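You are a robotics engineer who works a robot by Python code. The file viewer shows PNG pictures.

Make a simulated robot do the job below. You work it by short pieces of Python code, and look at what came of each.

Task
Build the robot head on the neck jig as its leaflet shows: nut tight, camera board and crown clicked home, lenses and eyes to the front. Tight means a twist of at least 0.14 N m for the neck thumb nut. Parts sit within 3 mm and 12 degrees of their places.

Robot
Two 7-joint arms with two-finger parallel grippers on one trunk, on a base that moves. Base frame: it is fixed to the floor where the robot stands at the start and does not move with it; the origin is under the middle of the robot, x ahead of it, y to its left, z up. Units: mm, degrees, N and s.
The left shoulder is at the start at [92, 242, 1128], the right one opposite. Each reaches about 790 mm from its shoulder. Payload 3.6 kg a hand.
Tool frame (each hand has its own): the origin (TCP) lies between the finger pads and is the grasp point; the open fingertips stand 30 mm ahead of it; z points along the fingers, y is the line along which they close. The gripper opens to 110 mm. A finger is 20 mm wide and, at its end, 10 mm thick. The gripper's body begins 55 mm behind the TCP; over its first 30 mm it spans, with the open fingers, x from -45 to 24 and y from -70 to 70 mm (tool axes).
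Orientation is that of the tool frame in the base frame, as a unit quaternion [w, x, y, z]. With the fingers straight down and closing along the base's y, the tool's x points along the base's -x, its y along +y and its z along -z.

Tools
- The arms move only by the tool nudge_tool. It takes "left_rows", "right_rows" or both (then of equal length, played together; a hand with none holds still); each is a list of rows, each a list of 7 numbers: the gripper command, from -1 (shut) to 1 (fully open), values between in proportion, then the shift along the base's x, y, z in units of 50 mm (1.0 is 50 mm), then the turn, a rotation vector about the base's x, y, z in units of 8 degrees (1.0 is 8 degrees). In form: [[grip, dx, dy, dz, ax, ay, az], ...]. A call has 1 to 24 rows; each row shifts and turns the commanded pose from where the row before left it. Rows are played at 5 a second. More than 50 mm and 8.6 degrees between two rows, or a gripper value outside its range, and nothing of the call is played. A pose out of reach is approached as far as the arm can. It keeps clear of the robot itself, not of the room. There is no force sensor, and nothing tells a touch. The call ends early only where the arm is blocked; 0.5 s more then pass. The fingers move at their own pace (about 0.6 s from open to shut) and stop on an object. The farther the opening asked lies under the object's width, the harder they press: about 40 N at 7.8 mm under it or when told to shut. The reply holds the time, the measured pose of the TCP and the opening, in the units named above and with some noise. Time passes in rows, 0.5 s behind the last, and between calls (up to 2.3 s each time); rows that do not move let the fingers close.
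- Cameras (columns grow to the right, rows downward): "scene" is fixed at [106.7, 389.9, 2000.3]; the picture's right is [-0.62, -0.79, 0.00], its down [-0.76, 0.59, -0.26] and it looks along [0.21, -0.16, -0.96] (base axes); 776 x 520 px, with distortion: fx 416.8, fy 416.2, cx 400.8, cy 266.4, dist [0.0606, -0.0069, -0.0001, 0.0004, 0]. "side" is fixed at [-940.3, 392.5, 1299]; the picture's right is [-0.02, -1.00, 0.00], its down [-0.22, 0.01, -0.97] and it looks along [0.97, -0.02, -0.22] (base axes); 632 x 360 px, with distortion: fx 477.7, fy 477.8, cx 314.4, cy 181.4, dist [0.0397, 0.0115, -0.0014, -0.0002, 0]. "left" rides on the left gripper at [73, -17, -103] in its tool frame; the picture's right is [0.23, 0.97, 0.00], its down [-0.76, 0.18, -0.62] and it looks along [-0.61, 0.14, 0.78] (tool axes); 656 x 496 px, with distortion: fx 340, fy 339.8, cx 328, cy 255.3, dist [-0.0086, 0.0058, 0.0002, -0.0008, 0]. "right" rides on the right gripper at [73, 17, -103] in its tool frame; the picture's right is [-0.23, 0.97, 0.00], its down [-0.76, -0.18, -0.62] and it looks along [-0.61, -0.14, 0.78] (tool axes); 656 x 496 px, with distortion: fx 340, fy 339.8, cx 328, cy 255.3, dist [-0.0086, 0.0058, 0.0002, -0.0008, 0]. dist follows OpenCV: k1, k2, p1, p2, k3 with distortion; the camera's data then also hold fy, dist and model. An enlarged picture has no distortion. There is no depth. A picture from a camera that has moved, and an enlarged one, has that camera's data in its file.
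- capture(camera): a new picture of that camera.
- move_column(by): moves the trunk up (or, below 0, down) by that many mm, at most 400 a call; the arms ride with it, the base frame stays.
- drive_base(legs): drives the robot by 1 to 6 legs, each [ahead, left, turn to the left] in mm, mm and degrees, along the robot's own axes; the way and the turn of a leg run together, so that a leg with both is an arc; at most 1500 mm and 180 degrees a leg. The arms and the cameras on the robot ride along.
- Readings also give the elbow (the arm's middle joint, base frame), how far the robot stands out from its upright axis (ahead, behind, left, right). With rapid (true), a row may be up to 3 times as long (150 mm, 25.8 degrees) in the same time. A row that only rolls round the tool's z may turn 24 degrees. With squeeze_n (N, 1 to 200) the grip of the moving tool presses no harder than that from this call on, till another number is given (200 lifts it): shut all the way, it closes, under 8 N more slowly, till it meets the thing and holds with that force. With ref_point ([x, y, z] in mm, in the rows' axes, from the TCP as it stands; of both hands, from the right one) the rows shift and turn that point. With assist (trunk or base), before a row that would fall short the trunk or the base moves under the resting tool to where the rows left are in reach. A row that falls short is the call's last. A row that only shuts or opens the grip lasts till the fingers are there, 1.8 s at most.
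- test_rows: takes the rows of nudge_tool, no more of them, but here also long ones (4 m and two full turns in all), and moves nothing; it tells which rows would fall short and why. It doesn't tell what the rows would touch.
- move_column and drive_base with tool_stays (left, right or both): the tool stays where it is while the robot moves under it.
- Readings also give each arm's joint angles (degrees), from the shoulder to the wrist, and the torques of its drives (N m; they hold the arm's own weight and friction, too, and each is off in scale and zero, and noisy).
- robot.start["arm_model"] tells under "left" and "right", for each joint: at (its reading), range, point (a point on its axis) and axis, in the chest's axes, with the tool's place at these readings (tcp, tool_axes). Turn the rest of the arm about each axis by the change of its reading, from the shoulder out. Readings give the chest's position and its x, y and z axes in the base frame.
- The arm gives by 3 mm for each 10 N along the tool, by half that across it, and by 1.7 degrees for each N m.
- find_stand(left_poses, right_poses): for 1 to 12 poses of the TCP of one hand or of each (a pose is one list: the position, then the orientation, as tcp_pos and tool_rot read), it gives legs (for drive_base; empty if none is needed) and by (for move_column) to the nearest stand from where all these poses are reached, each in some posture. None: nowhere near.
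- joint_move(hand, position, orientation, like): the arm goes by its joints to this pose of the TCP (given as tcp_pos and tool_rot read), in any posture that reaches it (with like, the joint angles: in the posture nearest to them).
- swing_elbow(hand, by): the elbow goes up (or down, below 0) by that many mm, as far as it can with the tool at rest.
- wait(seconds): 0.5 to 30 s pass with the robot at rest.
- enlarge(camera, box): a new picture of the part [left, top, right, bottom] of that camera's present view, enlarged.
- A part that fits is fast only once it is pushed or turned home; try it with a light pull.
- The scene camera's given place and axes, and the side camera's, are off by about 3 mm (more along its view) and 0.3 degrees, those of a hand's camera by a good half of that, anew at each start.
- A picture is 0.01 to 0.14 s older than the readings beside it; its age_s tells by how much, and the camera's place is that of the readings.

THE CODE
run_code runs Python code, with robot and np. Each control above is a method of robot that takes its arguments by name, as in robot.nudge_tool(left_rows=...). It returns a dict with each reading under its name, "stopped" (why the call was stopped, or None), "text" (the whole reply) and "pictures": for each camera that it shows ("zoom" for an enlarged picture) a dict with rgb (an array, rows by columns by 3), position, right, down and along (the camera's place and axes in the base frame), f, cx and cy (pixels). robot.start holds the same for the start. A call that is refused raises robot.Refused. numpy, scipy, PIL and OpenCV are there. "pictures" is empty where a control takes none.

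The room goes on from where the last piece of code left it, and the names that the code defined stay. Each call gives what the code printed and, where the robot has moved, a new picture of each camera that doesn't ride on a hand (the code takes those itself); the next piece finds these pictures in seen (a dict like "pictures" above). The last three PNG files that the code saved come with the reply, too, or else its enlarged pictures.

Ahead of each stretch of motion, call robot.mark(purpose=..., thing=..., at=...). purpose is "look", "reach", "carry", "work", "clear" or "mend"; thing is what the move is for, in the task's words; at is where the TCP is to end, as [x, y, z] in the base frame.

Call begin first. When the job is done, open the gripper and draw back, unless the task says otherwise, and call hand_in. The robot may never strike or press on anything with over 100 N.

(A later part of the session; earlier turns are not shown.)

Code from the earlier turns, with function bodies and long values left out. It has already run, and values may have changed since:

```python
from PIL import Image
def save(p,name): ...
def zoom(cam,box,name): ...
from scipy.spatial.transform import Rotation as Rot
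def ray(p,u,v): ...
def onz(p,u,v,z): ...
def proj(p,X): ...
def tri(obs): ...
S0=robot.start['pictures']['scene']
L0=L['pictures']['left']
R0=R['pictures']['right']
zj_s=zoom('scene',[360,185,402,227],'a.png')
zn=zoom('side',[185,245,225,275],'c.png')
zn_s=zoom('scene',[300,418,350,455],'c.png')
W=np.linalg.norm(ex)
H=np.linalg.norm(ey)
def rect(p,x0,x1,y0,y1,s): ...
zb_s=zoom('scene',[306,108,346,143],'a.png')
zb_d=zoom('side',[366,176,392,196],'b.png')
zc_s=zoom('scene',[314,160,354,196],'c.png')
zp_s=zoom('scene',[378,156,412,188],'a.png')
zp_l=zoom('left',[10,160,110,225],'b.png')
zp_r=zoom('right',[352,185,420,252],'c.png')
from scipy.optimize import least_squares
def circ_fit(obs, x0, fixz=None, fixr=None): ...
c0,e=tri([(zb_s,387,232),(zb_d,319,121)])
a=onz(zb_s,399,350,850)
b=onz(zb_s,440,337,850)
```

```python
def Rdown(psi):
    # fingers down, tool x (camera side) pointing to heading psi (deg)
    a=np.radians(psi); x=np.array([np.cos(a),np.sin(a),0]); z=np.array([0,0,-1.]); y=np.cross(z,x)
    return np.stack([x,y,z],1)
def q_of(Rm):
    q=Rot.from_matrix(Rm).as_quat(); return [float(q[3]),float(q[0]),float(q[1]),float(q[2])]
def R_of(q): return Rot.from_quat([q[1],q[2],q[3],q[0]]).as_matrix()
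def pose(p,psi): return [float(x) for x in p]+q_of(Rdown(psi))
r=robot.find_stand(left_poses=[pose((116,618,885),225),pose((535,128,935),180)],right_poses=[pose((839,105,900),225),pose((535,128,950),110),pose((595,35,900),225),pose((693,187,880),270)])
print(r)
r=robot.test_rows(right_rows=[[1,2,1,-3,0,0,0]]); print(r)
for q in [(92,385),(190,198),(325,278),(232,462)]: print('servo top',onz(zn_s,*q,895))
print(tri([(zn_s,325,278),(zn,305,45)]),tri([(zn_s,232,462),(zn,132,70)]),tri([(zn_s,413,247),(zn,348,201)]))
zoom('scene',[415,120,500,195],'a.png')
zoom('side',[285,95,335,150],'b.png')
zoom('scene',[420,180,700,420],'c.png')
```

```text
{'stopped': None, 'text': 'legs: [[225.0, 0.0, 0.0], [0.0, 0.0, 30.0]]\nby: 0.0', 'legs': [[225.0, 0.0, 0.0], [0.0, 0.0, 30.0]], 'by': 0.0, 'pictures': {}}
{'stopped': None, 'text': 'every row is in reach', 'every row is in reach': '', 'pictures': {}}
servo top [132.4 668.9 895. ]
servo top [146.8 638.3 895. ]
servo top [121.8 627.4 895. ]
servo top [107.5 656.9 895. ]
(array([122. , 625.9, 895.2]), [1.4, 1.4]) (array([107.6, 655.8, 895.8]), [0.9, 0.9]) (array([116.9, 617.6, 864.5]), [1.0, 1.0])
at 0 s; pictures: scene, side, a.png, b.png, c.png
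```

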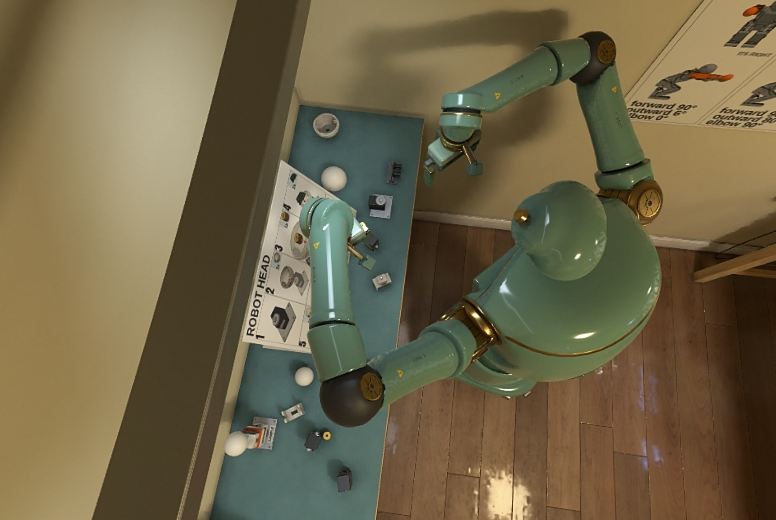

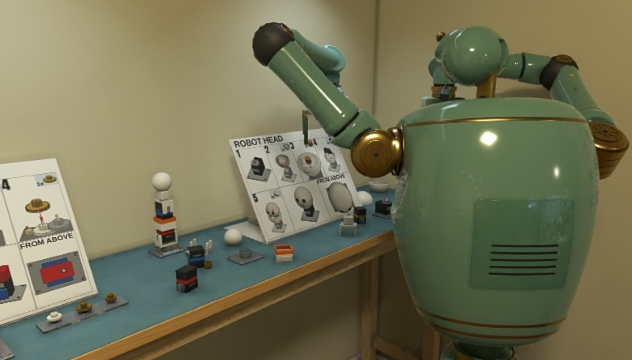

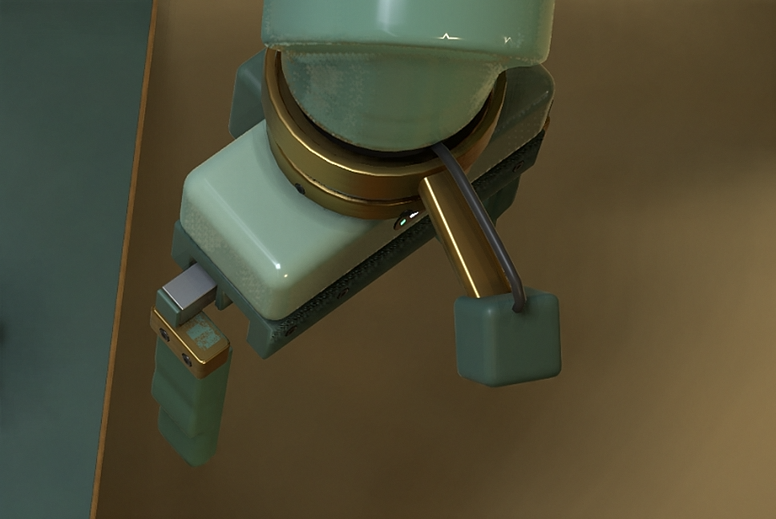

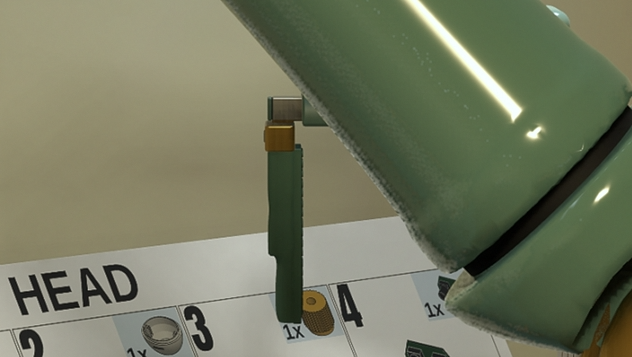

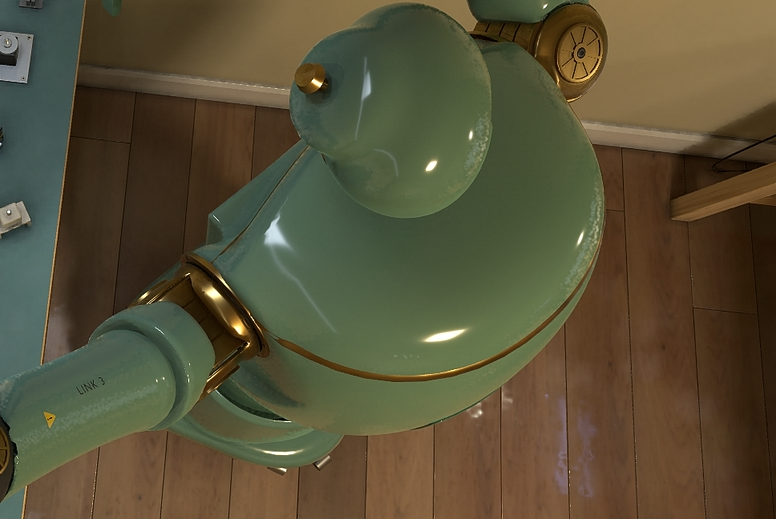

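```python
AM=robot.start['arm_model']
def fk(h,q):
    m=AM[h]; T=np.eye(4); pts=[]
    for i in range(7):
        ax=np.array(m['axis'][i]);ax/=np.linalg.norm(ax);p=np.array(m['point'][i])
        pts.append(T[:3,:3]@p+T[:3,3])
        Rm=Rot.from_rotvec(ax*np.radians(q[i]-m['at'][i])).as_matrix()
        A=np.eye(4);A[:3,:3]=Rm;A[:3,3]=p-Rm@p; T=T@A
    return T[:3,:3]@np.array(m['tcp'])+T[:3,3], T[:3,:3]@np.array(m['tool_axes']).T, np.array(pts)
def chest(x,y,hd,dz=0):
    Rz=Rot.from_euler('z',hd,degrees=True).as_matrix()
    return Rz@np.array([72.4,-0.9,1130.8+dz])+[x,y,0], Rz@np.array(robot.start['chest axes']).T
def ik(h,C,p,Rm,q0,w=0.02):
    cp,cR=C; pl=cR.T@(np.array(p,float)-cp); Rl=cR.T@Rm
    rg=np.array(AM[h]['range'])
    def res(q):
        a,b,_=fk(h,q); return np.r_[a-pl,Rot.from_matrix(b@Rl.T).as_rotvec()*300,w*(q-q0)]
    s=least_squares(res,np.clip(q0,rg[:,0]+.01,rg[:,1]-.01),bounds=(rg[:,0],rg[:,1]))
    return s.x,np.linalg.norm(s.fun[:6]),(cR@fk(h,s.x)[2].T).T+cp
U=np.array([0.716,-0.698,0]);N=np.array([0.698,0.716,0]);J0=np.array([535,128,0.])
def ab(P): P=np.array(P,float)-J0; return np.array([P@U,P@N,P[2]])
def from_ab(a,b,z=0): return J0+a*U+b*N+[0,0,z]
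def follow(h,C,q,wps,n=8):
    cp,cR=C; p0,R0_,_=fk(h,q); p0=cR@p0+cp; R0_=cR@R0_; ps0=np.degrees(np.arctan2(R0_[1,0],R0_[0,0]))
    ps0+=360*round((wps[0][1]-ps0)/360)
    for p,psi in wps:
        p=np.array(p,float)
        for s in np.linspace(0,1,n+1)[1:]:
            q,e,pts=ik(h,C,p0+s*(p-p0),Rdown(ps0+s*(psi-ps0)),q)
        print(h,p,psi,'q',q,'err',round(e,1),'elbow ab',ab(pts[3]))
        p0,ps0=p,psi
    return q
for st in [(225,0,30),(150,-60,45),(170,-50,40)]:
    print(st,ab([st[0],st[1],0])); C=chest(*st)
    follow('right',C,np.array(AM['right']['at']),[((839,105,905),252),((535,128,950),135)],n=5)
    follow('left',C,np.array(AM['left']['at']),[((116,618,885),235),((535,128,935),235)],n=5)
```

```text
(225, 0, 30) [-132.6 -308.     0. ]
right [839. 105. 905.] 252 q [ 130.9   25.1 -142.7   99.1  -90.    55.3 -172. ] err 69.8 elbow ab [ 309.7  -63.2 1248.6]
right [535. 128. 950.] 135 q [ 149.8    4.5 -129.   128.8  -70.5   47.5  -25.7] err 0.0 elbow ab [ 187.9  -72.4 1347.9]
left [116. 618. 885.] 235 q [ 51.3 124.8 -78.3 114.6 120.7 -59.8  28.6] err 0.0 elbow ab [-627.2 -171.7 1250. ]
left [535. 128. 935.] 235 q [-66.  147.   80.1 134.3 117.2 -81.1 148.5] err 124.4 elbow ab [-406.1  146.5 1181.7]
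(150, -60, 45) [-144.4 -403.3    0. ]
right [839. 105. 905.] 252 q [ 131.4   40.7 -147.    94.4  -96.    58.2 -172. ] err 91.0 elbow ab [ 293.8  -91.1 1228.4]
right [535. 128. 950.] 135 q [ 133.    33.5 -122.6  124.7  -96.6   76.4  -31.1] err 0.0 elbow ab [ 254.3  -75.1 1256. ]
left [116. 618. 885.] 235 q [-29.  114.3  13.   94.1 128.2 -70.6  39.9] err 0.0 elbow ab [-664.2 -196.4 1210.6]
left [535. 128. 935.] 235 q [-66.  147.   79.6 125.7 114.5 -72.9 122.3] err 206.4 elbow ab [-526.3  -35.1 1181.4]
(170, -50, 40) [-137.1 -382.2    0. ]
right [839. 105. 905.] 252 q [ 131.2   33.1 -147.    94.5  -91.4   55.3 -172. ] err 85.9 elbow ab [ 294.6  -85.5 1239. ]
right [535. 128. 950.] 135 q [ 130.2   26.9 -117.9  123.6  -96.8   77.   -29.6] err 0.0 elbow ab [ 257.4  -67.6 1253.7]
left [116. 618. 885.] 235 q [ 12.3 101.5 -21.3 100.4 121.2 -80.4  44.5] err 0.0 elbow ab [-671.1 -210.2 1179.1]
left [535. 128. 935.] 235 q [-66.  147.   79.5 126.6 115.9 -76.4 129.2] err 170.5 elbow ab [-485.4   17.9 1181.4]
at 0 s; pictures: none, as the robot has not moved
```

```python
def ik_el(h,C,p,Rm,q0,sw):
    # sw: swivel angle, 0 = elbow straight up, 90 = outward
    cp,cR=C; pl=cR.T@(np.array(p,float)-cp); Rl=cR.T@Rm
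    rg=np.array(AM[h]['range']); sg=1 if h=='right' else -1
    up=cR.T@np.array([0,0,1.])
    def swv(pts):
        ax=pts[5]-pts[1];ax/=np.linalg.norm(ax);e=pts[3]-pts[1]
        u=up-ax*(up@ax);u/=np.linalg.norm(u);o=np.cross(ax,u)*sg
        return np.degrees(np.arctan2(e@o,e@u))
    def res(q):
        a,b,pts=fk(h,q); return np.r_[a-pl,Rot.from_matrix(b@Rl.T).as_rotvec()*300,(swv(pts)-sw)*1.]
    lo=rg[:,0].copy();hi=rg[:,1].copy();lo[6]=-400;hi[6]=400
    s=least_squares(res,np.clip(q0,lo+.01,hi-.01),bounds=(lo,hi))
    return s.x,np.linalg.norm(s.fun),(cR@fk(h,s.x)[2].T).T+cp
C=chest(170,-50,42)
print(ab([170,-50,0]))
for h,p,psi,q0 in [('right',(839,105,905),225,[100,30,-60,50,-90,90,-132]),('right',(535,128,950),135,[100,30,-60,100,-90,90,-30]),('left',(116,618,885),235,[8,100,17,100,120,-80,50]),('left',(535,128,935),235,[100,30,60,80,90,-90,50])]:
    print(h,p)
    for sw in [0,20,40,60,80,100,120]:
        q,e,pts=ik_el(h,C,p,Rdown(psi),np.array(q0,float),sw)
        print('  ',sw,q,round(e,1),ab(pts[3]))
```

```text
[-137.1 -382.2    0. ]
right (839, 105, 905)
   0 [ 126.2   30.9 -147.    70.6  -70.7   71.9 -184.9] 42.8 [ 274.4  -55.8 1219.4]
   20 [ 126.6   31.4 -147.    71.5  -71.    71.4 -184.3] 23.0 [ 276.8  -57.9 1220.7]
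   40 [ 127.    32.  -147.    72.5  -71.4   71.  -183.7] 3.2 [ 279.2  -60.  1221.9]
   60 [ 119.1   39.1 -128.5   72.6  -91.1   82.  -181.8] 0.0 [ 306.3  -69.  1186.9]
   80 [ 105.4   44.1 -102.9   72.6 -113.9   97.3 -184.8] 0.0 [ 323.3  -76.4 1136.8]
   100 [  89.6   43.9  -75.4   72.6 -137.8  114.2 -193.4] 0.0 [ 322.5  -79.6 1083.5]
   120 [  76.6   39.   -51.    72.6 -164.   131.8 -207.5] 0.8 [ 305.2  -78.5 1035.3]
right (535, 128, 950)
   0 [ 157.     4.8 -147.   125.6  -52.8   39.3  -39.6] 22.6 [ 134.1 -110.3 1370. ]
   20 [ 156.     6.7 -147.   125.6  -55.    40.   -39.2] 3.5 [ 144.8 -107.2 1366.2]
   40 [ 147.    18.  -136.7  125.6  -76.5   54.4  -29.6] 0.0 [ 203.3  -84.6 1327.8]
   60 [ 132.4   28.8 -120.5  125.6  -95.8   75.1  -28. ] 0.0 [ 255.5  -62.8 1260.6]
   80 [ 113.5   34.8 -100.1  125.6 -113.9   98.2  -33.4] 0.0 [ 282.6  -49.5 1178.2]
   100 [  92.6   34.4  -77.8  125.7 -135.5  124.5  -46.3] 0.0 [ 281.4  -46.3 1090.5]
   120 [  77.    29.5  -60.9  125.7 -164.   153.9  -69.4] 3.6 [ 259.5  -51.6 1021.7]
left (116, 618, 885)
   0 [-23.6 140.5 -25.2 100.1 164.  -37.6   0.4] 13.6 [-568.6 -106.3 1302.3]
   20 [-20.9 135.7 -22.4  99.4 155.4 -41.7   8.4] 0.0 [-587.6 -122.4 1294.5]
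   40 [-13.5 121.8 -14.6  99.4 135.  -55.6  28.4] 0.0 [-633.7 -165.5 1258.4]
   60 [ -6.9 107.4  -7.   99.4 124.1 -73.3  41.2] 0.0 [-665.8 -200.2 1203. ]
   80 [ -6.   92.7   5.7  99.4 118.5 -93.1  50.7] 0.0 [-680.  -222.2 1135.2]
   100 [   9.3   78.     4.    99.4  116.3 -114.6   59.3] 0.0 [-674.5 -229.  1062.9]
   120 [  15.4   63.4   11.8   99.4  118.5 -139.3   69.8] 0.0 [-650.  -219.7  995.1]
left (535, 128, 935)
   0 [ 146.7  -23.  -131.5   92.7  164.   -52.    98. ] 20.9 [-215.9  -74.5 1310.7]
   20 [ 145.4  -23.  -130.9   91.3  163.7  -53.9   99.1] 1.7 [-215.4  -70.7 1306.1]
   40 [ 134.6  -15.7 -121.1   91.1  146.2  -64.8  115.6] 0.0 [-246.6  -28.2 1274.1]
   60 [ 121.8   -9.8 -109.3   91.1  134.   -80.6  129.3] 0.0 [-272.5    6.3 1222.7]
   80 [108.3  -6.7 -96.7  91.1 127.  -99.1 140.4] 0.0 [-286.5   24.6 1159.6]
   100 [  94.5   -6.6  -83.7   91.1  124.  -120.1  150.9] 0.0 [-286.7   24.4 1092.4]
   120 [  81.    -9.7  -71.    91.1  126.6 -145.3  164.3] 0.0 [-273.3    5.8 1029.3]
at 0 s; pictures: none, as the robot has not moved
```

```python
for a0,b0,hd in [(-220,-370,45),(-230,-350,42),(-200,-360,50),(-240,-360,36)]:
    P=from_ab(a0,b0); C=chest(P[0],P[1],hd); print('STAND',a0,b0,hd,P)
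    for h,p,psi,q0 in [('right',(839,105,905),225,[100,30,-60,50,-90,90,-132]),('right',(535,128,950),135,[100,30,-60,100,-90,90,-30]),('right',(595,35,900),135,[100,30,-60,100,-90,90,-30]),('left',(116,618,885),235,[8,100,17,100,120,-80,50]),('left',(535,128,935),235,[100,0,-90,80,130,-90,130])]:
        for sw in [45,70]:
            q,e,pts=ik_el(h,C,p,Rdown(psi),np.array(q0,float),sw)
            print('  ',h,p,sw,q,round(e,1),ab(pts[3]))
for q in [(420,218),(650,243)]: print('skirting',ab(onz(S0,*q,0)))
for q in [(472,280),(520,397),(500,396),(480,385)]: print('base',onz(S0,*q,250))
zoom('scene',[450,250,560,410],'a.png')
zoom('side',[340,260,560,360],'b.png')
```

```text
STAND -220 -370 45 [119.2  16.6   0. ]
   right (839, 105, 905) 45 [ 128.2   46.2 -147.    70.7  -78.7   75.5 -193.6] 4.5 [ 240.8  -70.1 1207.1]
   right (839, 105, 905) 70 [ 115.5   54.2 -120.    71.1 -102.4   89.7 -193.6] 0.0 [ 265.   -84.3 1161.5]
   right (535, 128, 950) 45 [ 153.    38.3 -147.   135.2  -87.9   60.7  -35.8] 3.4 [ 207.  -105.9 1310.9]
   right (535, 128, 950) 70 [ 133.8   52.3 -123.4  135.3 -105.8   85.3  -38.9] 0.0 [ 258.5  -98.5 1225.3]
   right (595, 35, 900) 45 [ 144.4   71.4 -147.   136.6 -116.9   84.2  -55.1] 27.9 [ 315.9 -184.6 1186.9]
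   right (595, 35, 900) 70 [ 145.4   74.4 -147.   137.3 -118.2   86.2  -57.2] 4.2 [ 321.3 -196.8 1178. ]
   left (116, 618, 885) 45 [-21.2 124.7   1.  112.1 124.1 -55.9  50.2] 0.0 [-714.1 -151.5 1261. ]
   left (116, 618, 885) 70 [-32.3 105.2  26.4 112.1 116.9 -81.6  63.6] 0.0 [-755.9 -187.4 1177.1]
   left (535, 128, 935) 45 [ 119.   -23.  -106.1   75.1  136.2  -83.5  126.5] 29.8 [-308.3  -11.3 1201.9]
   left (535, 128, 935) 70 [110.2 -23.  -98.4  72.7 129.7 -95.2 133. ] 18.3 [-307.5   -3.8 1164. ]
STAND -230 -350 42 [126.   37.9   0. ]
   right (839, 105, 905) 45 [ 128.4   44.4 -147.    72.4  -78.2   74.5 -193.6] 3.9 [ 239.2  -68.7 1210.8]
   right (839, 105, 905) 70 [ 115.4   52.8 -119.7   72.6 -102.5   89.4 -193.5] 0.0 [ 264.5  -84.1 1162.7]
   right (535, 128, 950) 45 [ 153.7   36.2 -147.   136.9  -87.    58.5  -35.8] 1.7 [ 201.2 -106.5 1318.1]
   right (535, 128, 950) 70 [ 133.1   51.3 -122.2  136.9 -105.9   85.2  -38.9] 0.0 [ 258.1  -98.8 1226. ]
   right (595, 35, 900) 45 [ 144.1   70.  -147.   137.7 -116.5   83.   -55.6] 26.9 [ 312.2 -187.2 1191.3]
   right (595, 35, 900) 70 [ 145.1   73.  -147.   138.4 -117.9   85.   -57.7] 3.1 [ 317.4 -199.7 1182.5]
   left (116, 618, 885) 45 [ -9.5 122.5 -11.5 119.3 119.2 -54.1  53.6] 0.0 [-724.4 -140.7 1268.4]
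   left (116, 618, 885) 70 [ -1.8 101.9  -4.8 119.3 114.5 -80.9  66.1] 0.0 [-766.6 -180.8 1180.4]
   left (535, 128, 935) 45 [ 120.8  -23.  -107.1   77.3  137.3  -81.9  130. ] 24.2 [-299.7   10.6 1209.8]
   left (535, 128, 935) 70 [111.4 -23.  -99.2  74.5 130.7 -94.5 137.1] 11.5 [-298.3   19.5 1169.5]
STAND -200 -360 50 [140.5   9.8   0. ]
   right (839, 105, 905) 45 [ 134.    57.4 -147.    81.7  -89.1   77.5 -186.2] 12.4 [ 276.5  -65.8 1203.6]
   right (839, 105, 905) 70 [ 123.7   63.8 -128.1   82.6 -103.4   87.6 -186.8] 0.0 [ 292.9  -77.6 1170. ]
   right (535, 128, 950) 45 [ 154.6   43.4 -147.   141.4  -93.1   64.   -27.8] 7.5 [ 225.5  -73.4 1302. ]
   right (535, 128, 950) 70 [ 138.    55.9 -127.1  141.6 -106.5   84.7  -31.7] 0.0 [ 267.7  -66.2 1227.9]
   right (595, 35, 900) 45 [ 145.5   80.7 -147.   143.3 -124.8   93.4  -52.9] 36.0 [ 335.1 -163.8 1155.1]
   right (595, 35, 900) 70 [ 147.1   84.7 -147.   144.  -126.6   96.7  -56.4] 12.8 [ 340.1 -179.3 1141.5]
   left (116, 618, 885) 45 [-28.4 127.4   9.  108.1 126.6 -57.   46.8] 0.0 [-701.9 -159.  1256.6]
   left (116, 618, 885) 70 [-45.2 109.6  39.8 108.1 118.2 -82.   60.5] 0.0 [-742.2 -194.1 1175.1]
   left (535, 128, 935) 45 [ 118.   -23.  -103.3   79.4  133.2  -84.   127.2] 38.3 [-319.    -9.6 1198.5]
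   left (535, 128, 935) 70 [109.4 -23.  -96.7  77.6 127.6 -95.1 133.2] 27.8 [-319.    -2.5 1161.1]
STAND -240 -360 36 [111.9  37.8   0. ]
   right (839, 105, 905) 45 [ 120.9   32.3 -143.3   58.2  -72.6   78.  -201.7] 0.0 [ 209.3  -74.9 1195.1]
   right (839, 105, 905) 70 [ 109.7   39.6 -114.5   58.2 -101.6   92.1 -201. ] 0.0 [ 234.   -88.3 1151.3]
   right (535, 128, 950) 45 [ 148.8   30.  -142.2  129.   -82.8   58.5  -43.1] 0.0 [ 188.3 -131.3 1316.2]
   right (535, 128, 950) 70 [ 127.9   44.1 -116.9  129.  -105.1   86.   -45. ] 0.0 [ 247.9 -124.5 1222.4]
   right (595, 35, 900) 45 [ 142.2   55.7 -147.   130.4 -105.8   71.   -56. ] 16.0 [ 286.8 -195.8 1231.6]
   right (595, 35, 900) 70 [ 133.2   62.8 -134.8  130.9 -113.1   81.5  -59.9] 0.0 [ 304.  -210.5 1193.8]
   left (116, 618, 885) 45 [  4.1 120.8 -27.1 121.8 117.5 -53.5  53.9] 0.0 [-725.  -138.3 1270.6]
   left (116, 618, 885) 70 [ 37.4 103.1 -44.8 121.8 113.6 -80.8  66. ] 0.0 [-766.4 -180.4 1181.4]
   left (535, 128, 935) 45 [ 126.1  -23.  -115.1   75.   145.5  -76.8  125.9] 5.5 [-274.1   -0.4 1230.6]
   left (535, 128, 935) 70 [ 113.5  -19.9 -102.6   73.7  133.4  -92.6  137.3] 0.0 [-283.5   23.3 1179.5]
skirting [ 318. -122.    0.]
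skirting [  304.7 -1264.1     0. ]
base [ 245.  -107.2  250. ]
base [-233.8   55.5  250. ]
base [-183.   115.5  250. ]
base [-103.2  150.7  250. ]
at 0 s; pictures: a.png, b.png
```

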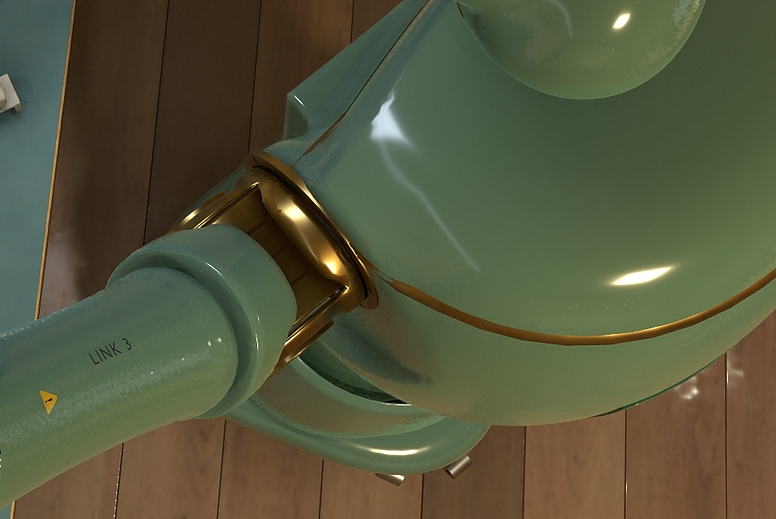

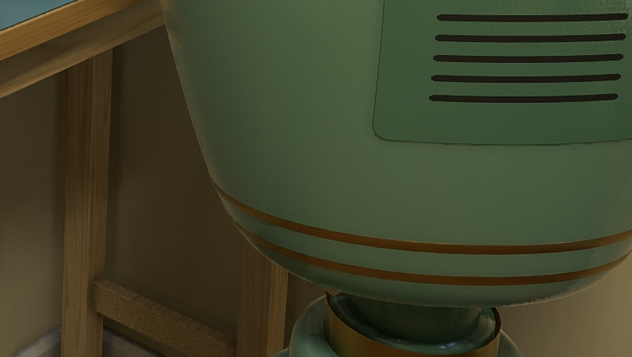

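```python
import time,itertools
t0=time.time()
def minsw(h,C,p,psi,q0,sws):
    q=np.array(q0,float)
    for sw in sws:
        q,e,pts=ik_el(h,C,p,Rdown(psi),q,sw)
        if e<0.3 and q[2]>-142 and q[1]>-20: return sw,q,ab(pts[3])
    return None
for a0,b0,hd in [(-260,-335,25),(-280,-335,30),(-270,-340,33),(-290,-340,36),(-250,-335,20),(-310,-340,42)]:
    P=from_ab(a0,b0); C=chest(P[0],P[1],hd); print('STAND',a0,b0,hd,P)
    for h,p,psi,q0 in [('right',(839,105,905),200,[100,30,-100,50,-90,90,-132]),('right',(535,128,950),135,[100,30,-100,100,-90,90,-30]),('right',(595,35,900),135,[100,30,-100,100,-90,90,-30]),('right',(693,187,880),135,[100,30,-100,100,-90,90,-30]),('left',(535,128,935),235,[100,0,-90,80,130,-90,130]),('left',(595,35,900),235,[100,0,-90,80,130,-90,130])]:
        print('  ',h,p,minsw(h,C,p,psi,q0,range(35,100,8)))
print(time.time()-t0)
```

```text
STAND -260 -335 25 [115.   69.6   0. ]
   right (839, 105, 905) (43, array([ 113.6,   16.5, -139.4,   41.8,  -70.5,   84.5, -187. ]), array([ 172.6,  -77.5, 1168.5]))
   right (535, 128, 950) (43, array([ 145.1,   21.4, -136.5,  123.6,  -79. ,   57.9,  -50.3]), array([ 170. , -153.6, 1316.8]))
   right (595, 35, 900) (59, array([ 134.5,   45.8, -137.9,  124.6, -102. ,   69.5,  -61.8]), array([ 268.8, -216.9, 1234.6]))
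   right (693, 187, 880) (43, array([ 123.4,   13.7, -138.8,   80.2,  -73.2,   64.7,  -81.6]), array([ 155.1,  -80.1, 1220.9]))
   left (535, 128, 935) (35, array([ 135.9,  -19.5, -124.6,   85.2,  152.8,  -64.1,  126.2]), array([-247.2,   20.9, 1274.5]))
   left (595, 35, 900) None
STAND -280 -335 30 [100.7  83.6   0. ]
   right (839, 105, 905) (51, array([ 114.8,   28.8, -134.1,   49.2,  -79.5,   84.5, -184.5]), array([ 181.6,  -78.4, 1172.1]))
   right (535, 128, 950) (51, array([ 145. ,   34.3, -137.6,  128.5,  -88.3,   64.9,  -49.5]), array([ 189.3, -153.8, 1295.8]))
   right (595, 35, 900) (67, array([ 135.4,   60.1, -138. ,  127.6, -109.6,   78.2,  -67.1]), array([ 271.6, -233.9, 1205. ]))
   right (693, 187, 880) (51, array([ 122.7,   26.7, -135.3,   86.2,  -84. ,   68.4,  -79. ]), array([ 170.6,  -80. , 1211.3]))
   left (535, 128, 935) (83, array([ 105.6,  -19.4,  -94.6,   72.2,  127.7, -103.3,  148.6]), array([-283.4,   56.1, 1144.6]))
   left (595, 35, 900) None
STAND -270 -340 33 [104.4  73.    0. ]
   right (839, 105, 905) (51, array([ 117.6,   33.4, -136.1,   55.4,  -79.6,   82.1, -180.4]), array([ 196.9,  -78.1, 1181.5]))
   right (535, 128, 950) (51, array([ 146.5,   36. , -139.3,  130.5,  -88.9,   64.5,  -46.6]), array([ 195.5, -144.1, 1297.5]))
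   right (595, 35, 900) (75, array([ 127.4,   67.5, -127.5,  130.1, -116.8,   87.5,  -68. ]), array([ 289.2, -234.8, 1172.1]))
   right (693, 187, 880) (51, array([ 124.1,   29.7, -136.7,   89.3,  -84.7,   67.4,  -76.1]), array([ 179.8,  -73.5, 1215.1]))
   left (535, 128, 935) None
   left (595, 35, 900) None
STAND -290 -340 36 [90. 87.  0.]
   right (839, 105, 905) (51, array([ 119.1,   39.1, -138.3,   56.2,  -79.6,   81.8, -182.6]), array([ 186. ,  -76. , 1182.7]))
   right (535, 128, 950) (59, array([ 146.2,   47.3, -139.1,  133. ,  -96.4,   72.8,  -49.8]), array([ 207.9, -154. , 1269.6]))
   right (595, 35, 900) (75, array([ 139.9,   74.4, -140.8,  130.6, -117. ,   87.5,  -72.6]), array([ 272. , -248.5, 1172.3]))
   right (693, 187, 880) (51, array([ 126.6,   36. , -140.2,   91.8,  -85.3,   66.7,  -77.4]), array([ 172.7,  -74.8, 1218.1]))
   left (535, 128, 935) None
   left (595, 35, 900) None
STAND -250 -335 20 [122.2  62.6   0. ]
   right (839, 105, 905) (43, array([ 107.2,    4.5, -137.2,   24.7,  -71.9,   92.7, -195.2]), array([ 148.6,  -77.9, 1136.3]))
   right (535, 128, 950) (35, array([ 146.8,   10.3, -137. ,  118.3,  -68.2,   52.3,  -55.6]), array([ 142.6, -162.8, 1332.2]))
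   right (595, 35, 900) (51, array([ 135.3,   33.1, -139.2,  120.3,  -93.2,   61.6,  -61.3]), array([ 251. , -210.5, 1259.6]))
   right (693, 187, 880) (43, array([ 120.7,    5.4, -136.1,   72.8,  -71.9,   67.8,  -85.1]), array([ 147.9,  -89.7, 1209.1]))
   left (535, 128, 935) (35, array([ 137.7,  -12.7, -126.5,   94.1,  148.9,  -60.1,  130.1]), array([-235.3,   39.3, 1289.2]))
   left (595, 35, 900) None
STAND -310 -340 42 [ 75.7 100.9   0. ]
   right (839, 105, 905) (59, array([ 120.6,   52.5, -134.5,   60.5,  -89.1,   84.8, -183.3]), array([ 185.8,  -78.4, 1174.9]))
   right (535, 128, 950) (75, array([ 144. ,   67.9, -134.4,  137.7, -110. ,   91.2,  -57.1]), array([ 226.4, -168.5, 1204. ]))
   right (595, 35, 900) (35, array([ -6. , 133.7, -17.1, 132.4, -85.7,  42. , -68.9]), array([ 175. , -189.7, 1318.2]))
   right (693, 187, 880) (59, array([ 128. ,   51.1, -138.8,   97. ,  -95.4,   72.4,  -78. ]), array([ 181.4,  -81.2, 1201. ]))
   left (535, 128, 935) None
   left (595, 35, 900) None
4.083628177642822
at 0 s; pictures: none, as the robot has not moved
```

```python
np.set_printoptions(precision=2,suppress=True)
for i in range(4):
    r=robot.capture(camera='right'); p=r['pictures']['right']; print(p['position'],p['along']*100,p['right']*100)
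print(r.keys())
zfR1=zoom('right',[140,190,260,340],'a.png')
zfR2=zoom('right',[430,135,570,285],'b.png')
zjR=zoom('right',[410,110,510,200],'c.png')
print(zjR['position'],zjR['f'],zjR['cx'],zjR['cy'])
```

```text
[ 338.8   18.7 1229.7] [ 60.56 -14.15 -78.31] [22.69 97.39 -0.05]
[ 338.8   18.7 1229.7] [ 60.56 -14.15 -78.31] [22.69 97.39 -0.05]
[ 338.8   18.7 1229.7] [ 60.56 -14.15 -78.31] [22.69 97.39 -0.05]
[ 338.8   18.7 1229.7] [ 60.56 -14.15 -78.31] [22.69 97.39 -0.05]
dict_keys(['stopped', 'text', 'taken', 'pictures'])
[ 338.8   18.7 1229.7] 1884.8 -406.4 808.8
at 0 s; pictures: a.png, b.png, c.png
```

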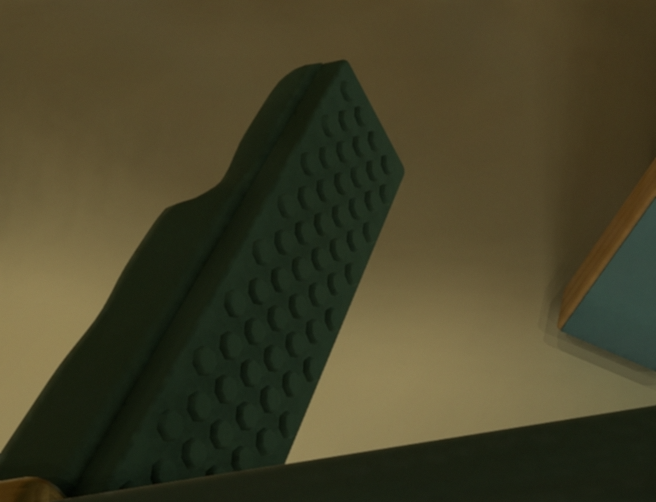

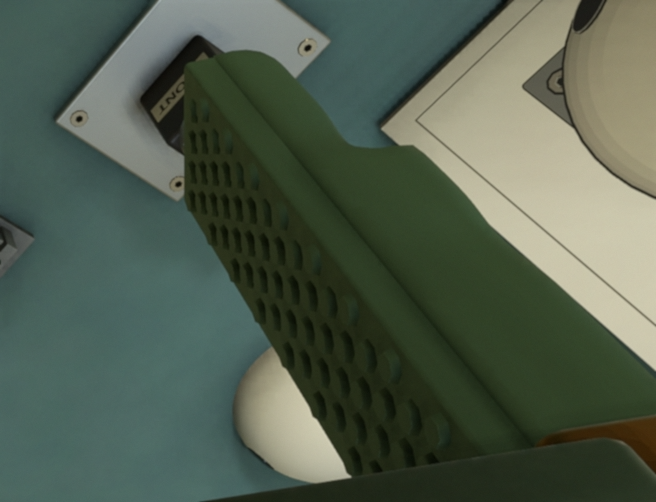

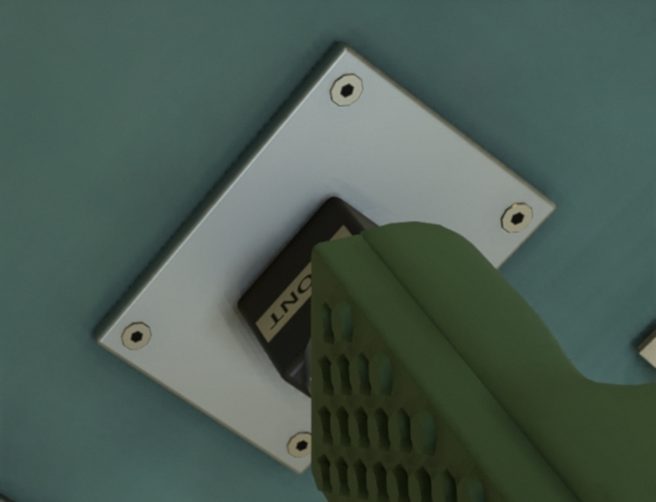

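```python
zfL1=zoom('left',[90,135,230,285],'a.png')
zfL2=zoom('left',[410,190,540,340],'b.png')
zjL=zoom('left',[85,115,175,195],'c.png')
ST0=dict(robot.start)
```

```text
at 0 s; pictures: a.png, b.png, c.png
```

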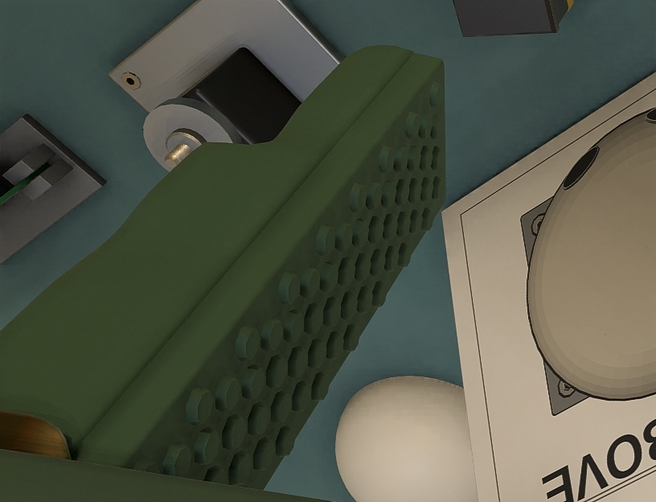

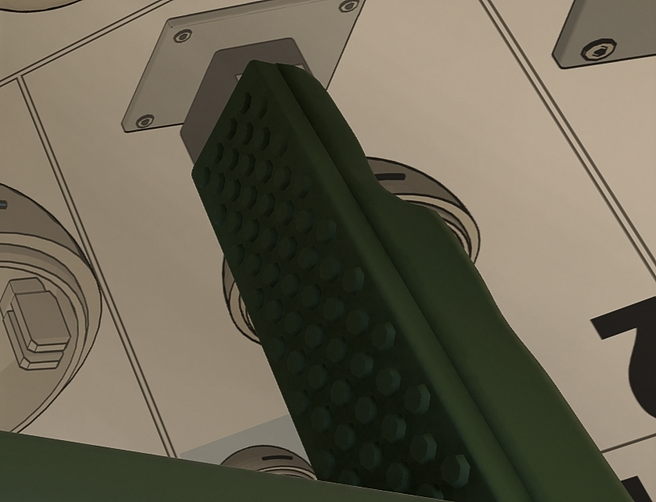

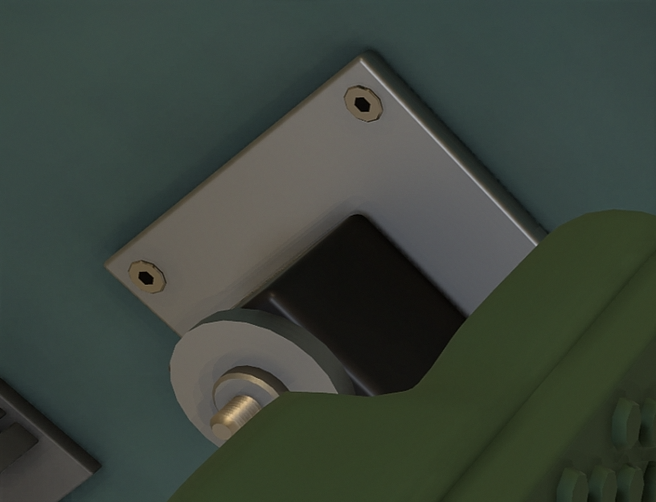

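```python
def toolpose(r,h): return np.array(r[h+'_tcp_pos'],float),R_of(r[h+'_tool_rot'])
for h,obs in [('right',[(zfR1,345,60,-55),(zfR1,405,171,-55),(zfR2,186,63,55),(zfR2,187,207,55)]),('left',[(zfL1,443,59,-55),(zfL1,444,200,-55),(zfL2,250,60,55),(zfL2,191,171,55)])]:
    p,Rm=toolpose(ST0,h)
    for z,u,v,y in obs:
        o,d=ray(z,u,v); o=Rm.T@(o-p); d=Rm.T@d
        print(h,'cam',o,'at z=30',o+d*(30-o[2])/d[2],'at y',o+d*(y-o[1])/d[1])
print('s2',tri([(zjR,346.5,90),(zjL,363,104)]),tri([(zj_s,476,385),(zjL,363,104)]),tri([(zj_s,476,385),(zjR,346.5,90)]))
print('s3',tri([(zjR,136,336),(zjL,146.5,277)]))
print('stud',tri([(zj_s,381,164),(zjL,221,432)]))
P=from_ab(-252,-358); print(P); C=chest(P[0],P[1],30)
for h,p,psi,q0 in [('right',(839,105,905),140,[100,30,-100,50,-90,90,-132]),('right',(839,105,1000),140,[100,30,-100,50,-90,90,-132]),('right',(535,128,950),23,[100,30,-100,100,-90,90,60]),('left',(535,128,935),235,[100,0,-90,80,130,-90,130]),('left',(116,618,885),235,[8,100,17,100,120,-80,50])]:
    print('  ',h,p,minsw(h,C,p,psi,q0,range(35,100,8)))
```

```text
right cam [  73.91   16.49 -104.69] at z=30 [  9.05 -55.85  30.  ] at y [  9.81 -55.    28.43]
right cam [  73.91   16.49 -104.69] at z=30 [-10.24 -55.64  30.  ] at y [ -9.49 -55.    28.8 ]
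right cam [  73.91   16.49 -104.69] at z=30 [ 9.16 56.29 30.  ] at y [11.26 55.   25.63]
right cam [  73.91   16.49 -104.69] at z=30 [-11.34  56.53  30.  ] at y [-8.09 55.   24.86]
left cam [  71.44  -18.36 -105.  ] at z=30 [  6.67 -59.22  30.  ] at y [ 13.36 -55.    16.05]
left cam [  71.44  -18.36 -105.  ] at z=30 [-13.23 -59.36  30.  ] at y [ -4.22 -55.    15.63]
left cam [  71.44  -18.36 -105.  ] at z=30 [ 6.23 55.23 30.  ] at y [ 6.43 55.   29.58]
left cam [  71.44  -18.36 -105.  ] at z=30 [-13.15  55.17  30.  ] at y [-12.96  55.    29.69]
s2 (array([485.8 , 132.93, 859.92]), [0.1, 0.1]) (array([492.33, 131.47, 854.18]), [3.9, 3.9]) (array([491.26, 134.05, 856.29]), [3.9, 3.9])
s3 (array([527.65,  90.82, 860.19]), [0.2, 0.2])
stud (array([532.35, 126.04, 904.71]), [3.8, 3.8])
[104.68  47.57   0.  ]
   right (839, 105, 905) (43, array([ 114.55,   21.31, -140.64,   43.52,  -70.37,   83.73, -125.4 ]), array([ 179.01,  -78.01, 1171.66]))
   right (839, 105, 1000) (43, array([ 123.59,   20.41, -141.62,   41.75,  -72.64,   96.27, -131.75]), array([ 172.34,  -85.83, 1217.66]))
   right (535, 128, 950) (43, array([ 146.22,   24.11, -139.33,  123.46,  -78.97,   57.96,   62.82]), array([ 173.17, -150.23, 1316.73]))
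   left (535, 128, 935) (51, array([ 125.13,  -18.02, -115.22,   78.33,  143.13,  -77.29,  131.02]), array([-268.68,   21.82, 1230.82]))
   left (116, 618, 885) (35, array([ 10.54, 127.81, -42.88, 126.04, 117.75, -42.12,  48.34]), array([-701.08, -110.97, 1302.28]))
at 0 s; pictures: none, as the robot has not moved
```

```python
th=30.; d=np.array([104.7-0.6,47.6-2.2]); h2=np.radians(th/2)
leg=np.array([[np.cos(h2),np.sin(h2)],[-np.sin(h2),np.cos(h2)]])@d/(np.sin(h2)/h2)
print(leg)
robot.mark(purpose='reach',thing='jaw bowl of the head',at=[461,255,1125])
r=robot.drive_base(legs=[[float(leg[0]),float(leg[1]),th]])
print(r['text'])
```

```text
[113.6  17.1]
t: 2.1
left_tcp_pos: [275.3, 521.1, 1128.6]
left_tool_rot: [0.0, -0.263, 0.965, 0.0]
left_grip_width: 109.7
left_joint angles: [8.5, 135.1, 17.0, 117.3, 163.9, -94.7, 59.7]
left_joint torques: [5.78, 7.68, 4.51, -4.51, -0.07, -0.12, 0.03]
left_elbow: [-11.1, 507.3, 1353.2]
right_tcp_pos: [457.9, 254.4, 1124.7]
right_tool_rot: [-0.001, -0.262, 0.965, -0.001]
right_grip_width: 109.8
right_joint angles: [133.4, 12.6, -91.6, 96.6, -95.1, 112.0, -132.5]
right_joint torques: [13.02, 1.92, 5.43, -3.3, -0.24, 0.1, 0.04]
right_elbow: [550.3, -18.9, 1291.5]
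trunk travel left (down, up): [-245.0, 518.0]
robot x, y, heading: [101.1, 45.9, 30.1]
stands out: [471.0, 298.0, 534.0, 334.0]
chest position: [167.0, 80.9, 1132.7]
chest axes: [[0.8454, 0.4947, -0.2013], [-0.505, 0.8631, 0.0001], [0.1738, 0.1016, 0.9795]]
at 2 s; pictures: scene, side
```

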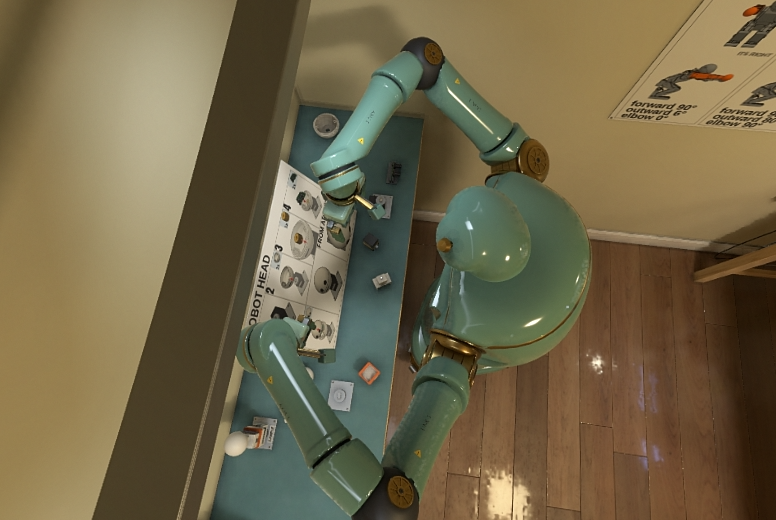

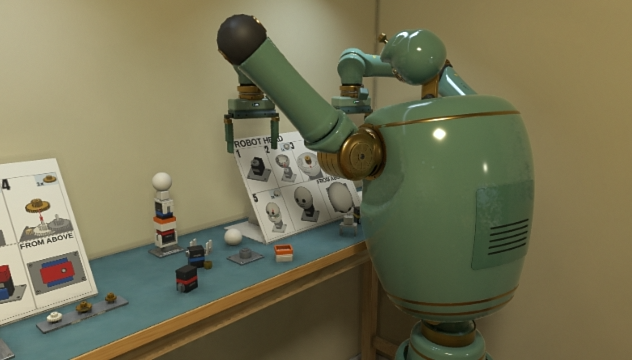

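```python
ST=r
zz=zoom('scene',[235,150,365,370],'t.png')
z1=zoom('scene',[240,255,350,370],'t.png'); z2=zoom('scene',[262,160,362,275],'t.png')
A=rect(z1,0,W*.5,20,H,3.2);B=rect(z2,W*.5,W,20,H,3.2)
Image.fromarray(np.hstack([A,B])).save('a.png')
pr=robot.capture(camera='right')['pictures']['right'];save(pr,'b.png')
pl=robot.capture(camera='left')['pictures']['left'];save(pl,'c.png')
for h,pp in [('right',pr),('left',pl)]:
    p,Rm=toolpose(r,h); print(h,Rm.T@(pp['position']-p),100*Rm.T@pp['along'],100*Rm.T@pp['right'])
for h,pp in [('right',R0),('left',L0)]:
    p,Rm=toolpose(ST0,h); print(h,Rm.T@(pp['position']-p),100*Rm.T@pp['along'],100*Rm.T@pp['right'])
```

```text
right [  72.32   18.1  -104.25] [-60.65 -14.11  78.24] [-22.8   97.37  -0.12]
left [  71.33  -15.91 -103.9 ] [-60.77  14.13  78.15] [22.57 97.41 -0.05]
right [  73.91   16.49 -104.69] [-60.72 -13.99  78.22] [-22.69  97.39  -0.19]
left [  71.44  -18.36 -105.  ] [-60.79  14.19  78.13] [22.49 97.44 -0.19]
at 2 s; pictures: a.png, b.png, c.png
```

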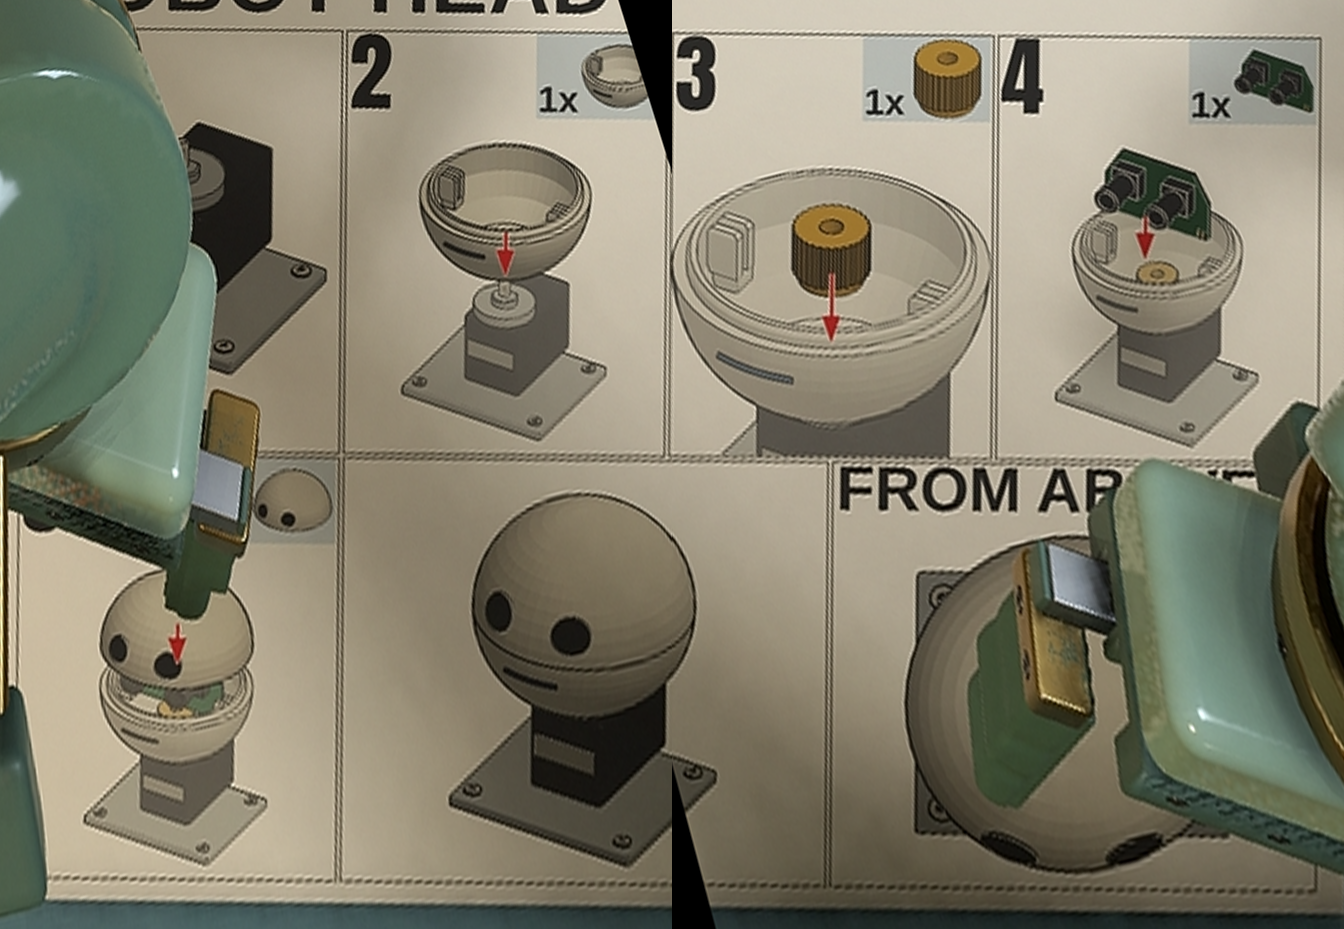

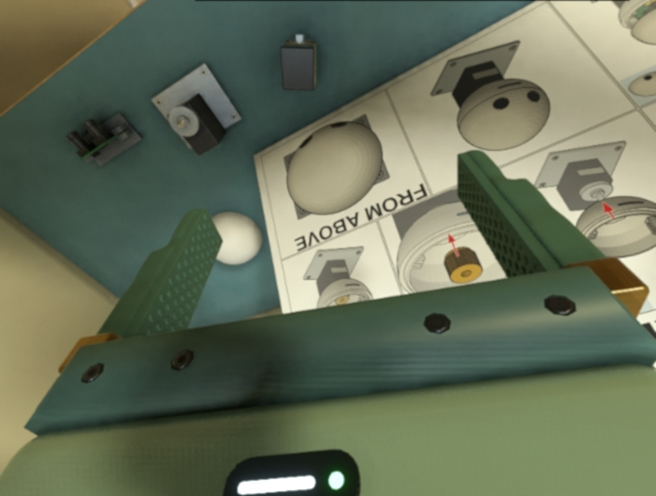

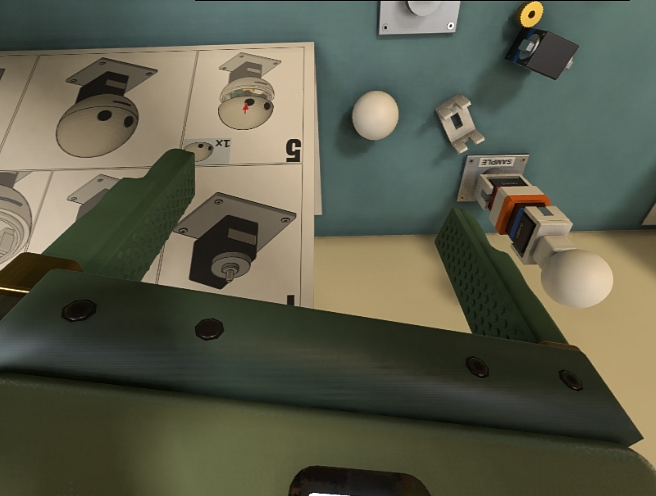

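```python
print(R0['position'],L0['position'],np.linalg.norm(R0['position']-L0['position']))
print(pr['position'],pl['position'],np.linalg.norm(pr['position']-pl['position']))
zjR2=zoom('right',[140,55,255,160],'a.png')
zpR2=zoom('right',[58,100,150,175],'b.png')
znL=zoom('left',[485,0,595,90],'c.png')
zcR2=zoom('right',[195,195,280,275],'t.png')
```

```text
[ 338.8   18.7 1229.7] [ 316.5  307.7 1233.4] 289.8827004151852
[ 386.5  233.7 1229.1] [ 221.9  471.2 1232.5] 288.98264653781547
at 2 s; pictures: b.png, c.png, t.png
```

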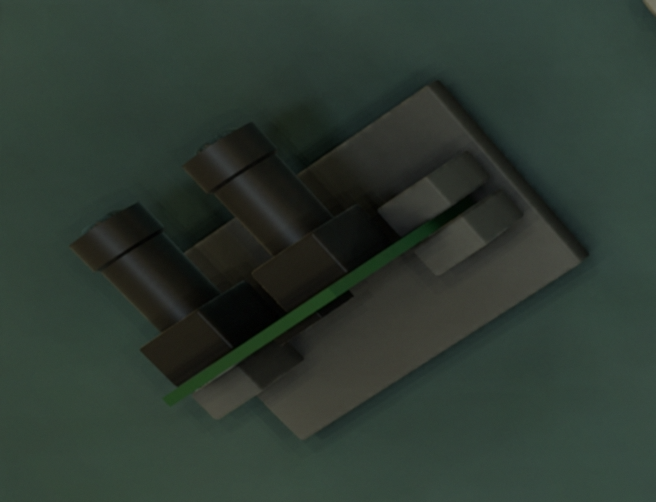

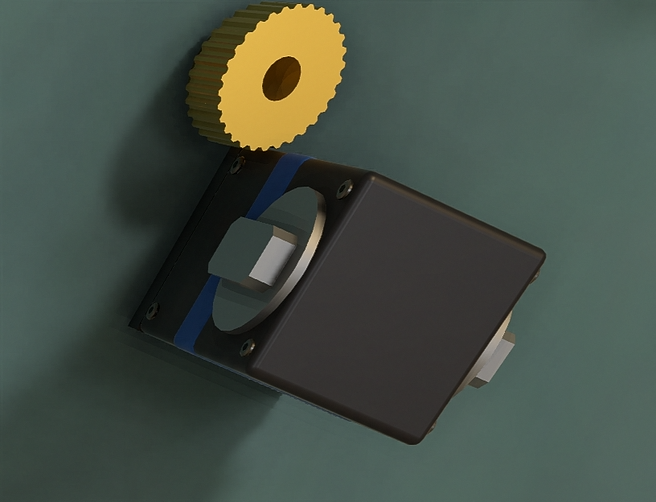

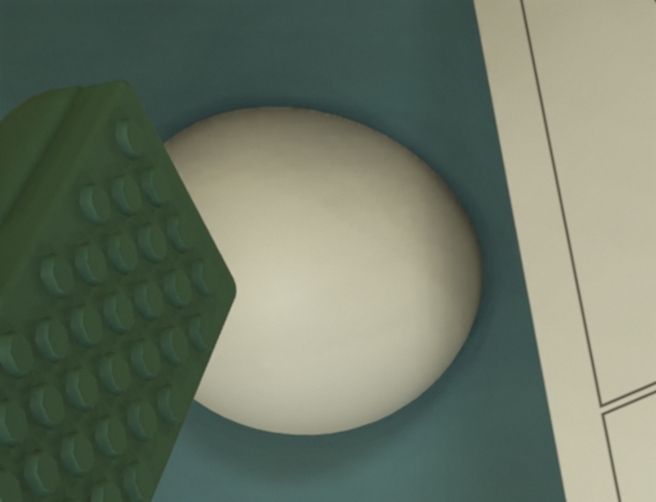

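```python
save(zjR2,'a.png')
def psi_of(Rm): return np.degrees(np.arctan2(Rm[1,0],Rm[0,0]))
cmd={}
for h in ['left','right']:
    p,Rm=toolpose(ST,h); cmd[h]={'p':p.copy(),'psi':psi_of(Rm)%360,'g':1.0}
print(cmd)
def gw(w): return float(np.clip(w/55.-1,-1,1))
LOG=[]
def plan(h,wps,step=42.,dang=8.0,n=None,ease=True):
    # wps: list of (p,psi,grip); polyline with eased ends
    P=[np.r_[cmd[h]['p'],cmd[h]['psi'],cmd[h]['g']]]
    for p,psi,g in wps: P.append(np.r_[np.array(p,float),P[-1][3] if psi is None else psi,P[-1][4] if g is None else g])
    P=np.array(P); d=np.diff(P,axis=0)
    c=np.maximum(np.maximum(np.linalg.norm(d[:,:3],axis=1)/step,np.abs(d[:,3])/dang),1e-6); s=np.r_[0,np.cumsum(c)]
    if n is None: n=int(np.ceil(s[-1]+(1.0 if ease and s[-1]>1.5 else 0)))
    n=max(n,1); w=np.ones(n)
    if ease and n>2: w[0]=w[-1]=0.5
    t=np.r_[0,np.cumsum(w)]/w.sum()*s[-1]
    Q=np.stack([np.interp(t,s,P[:,k]) for k in range(5)],1); dq=np.diff(Q,axis=0)
    rows=[[float(Q[i+1,4]),*(float(x) for x in dq[i,:3]/50),0.,0.,float(dq[i,3]/8)] for i in range(n)]
    return rows,Q[-1]
def show(r,hs=('left','right')):
    print('t',r.get('t'),'stopped',r['stopped'])
    for h in hs:
        p,Rm=toolpose(r,h); print(h,'tcp',p,'cmd',cmd[h]['p'],'psi %.1f/%.1f'%(psi_of(Rm)%360,cmd[h]['psi']%360),'z',Rm[:,2]*57.3,'w',r[h+'_grip_width'],'\n   q',r[h+'_joint angles'],'tq',r[h+'_joint torques'],'elbow ab',ab(r[h+'_elbow']))
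def go(left=None,right=None,kw={},**pk):
    global ST
    pl_={}
    for h,w in (('left',left),('right',right)):
        if w is not None: pl_[h]=plan(h,w,**pk)
    if len(pl_)==2:
        n=max(len(v[0]) for v in pl_.values()); pk2=dict(pk);pk2['n']=n
        pl_={'left':plan('left',left,**pk2),'right':plan('right',right,**pk2)}
    r=robot.nudge_tool(**{h+'_rows':v[0] for h,v in pl_.items()},**kw)
    for h,v in pl_.items(): cmd[h].update(p=v[1][:3].copy(),psi=v[1][3],g=v[1][4])
    ST=r; LOG.append({k:v for k,v in r.items() if k!='pictures'}); show(r,list(pl_))
    if r['stopped']: print(r['text'])
    return r
W1=from_ab(60,55,1075)
rows,e=plan('right',[(W1,170,1),((835,106,1000),140,1),((839,105,903),140,1)]); print(len(rows),W1)
print(robot.test_rows(right_rows=rows)['text'])
```

```text
{'left': {'p': array([ 275.3,  521.1, 1128.6]), 'psi': np.float64(210.4901406755208), 'g': 1.0}, 'right': {'p': array([ 457.9,  254.4, 1124.7]), 'psi': np.float64(210.3794754690628), 'g': 1.0}}
14 [ 616.35  125.5  1075.  ]
every row is in reach
at 2 s; pictures: scene, side, a.png
```

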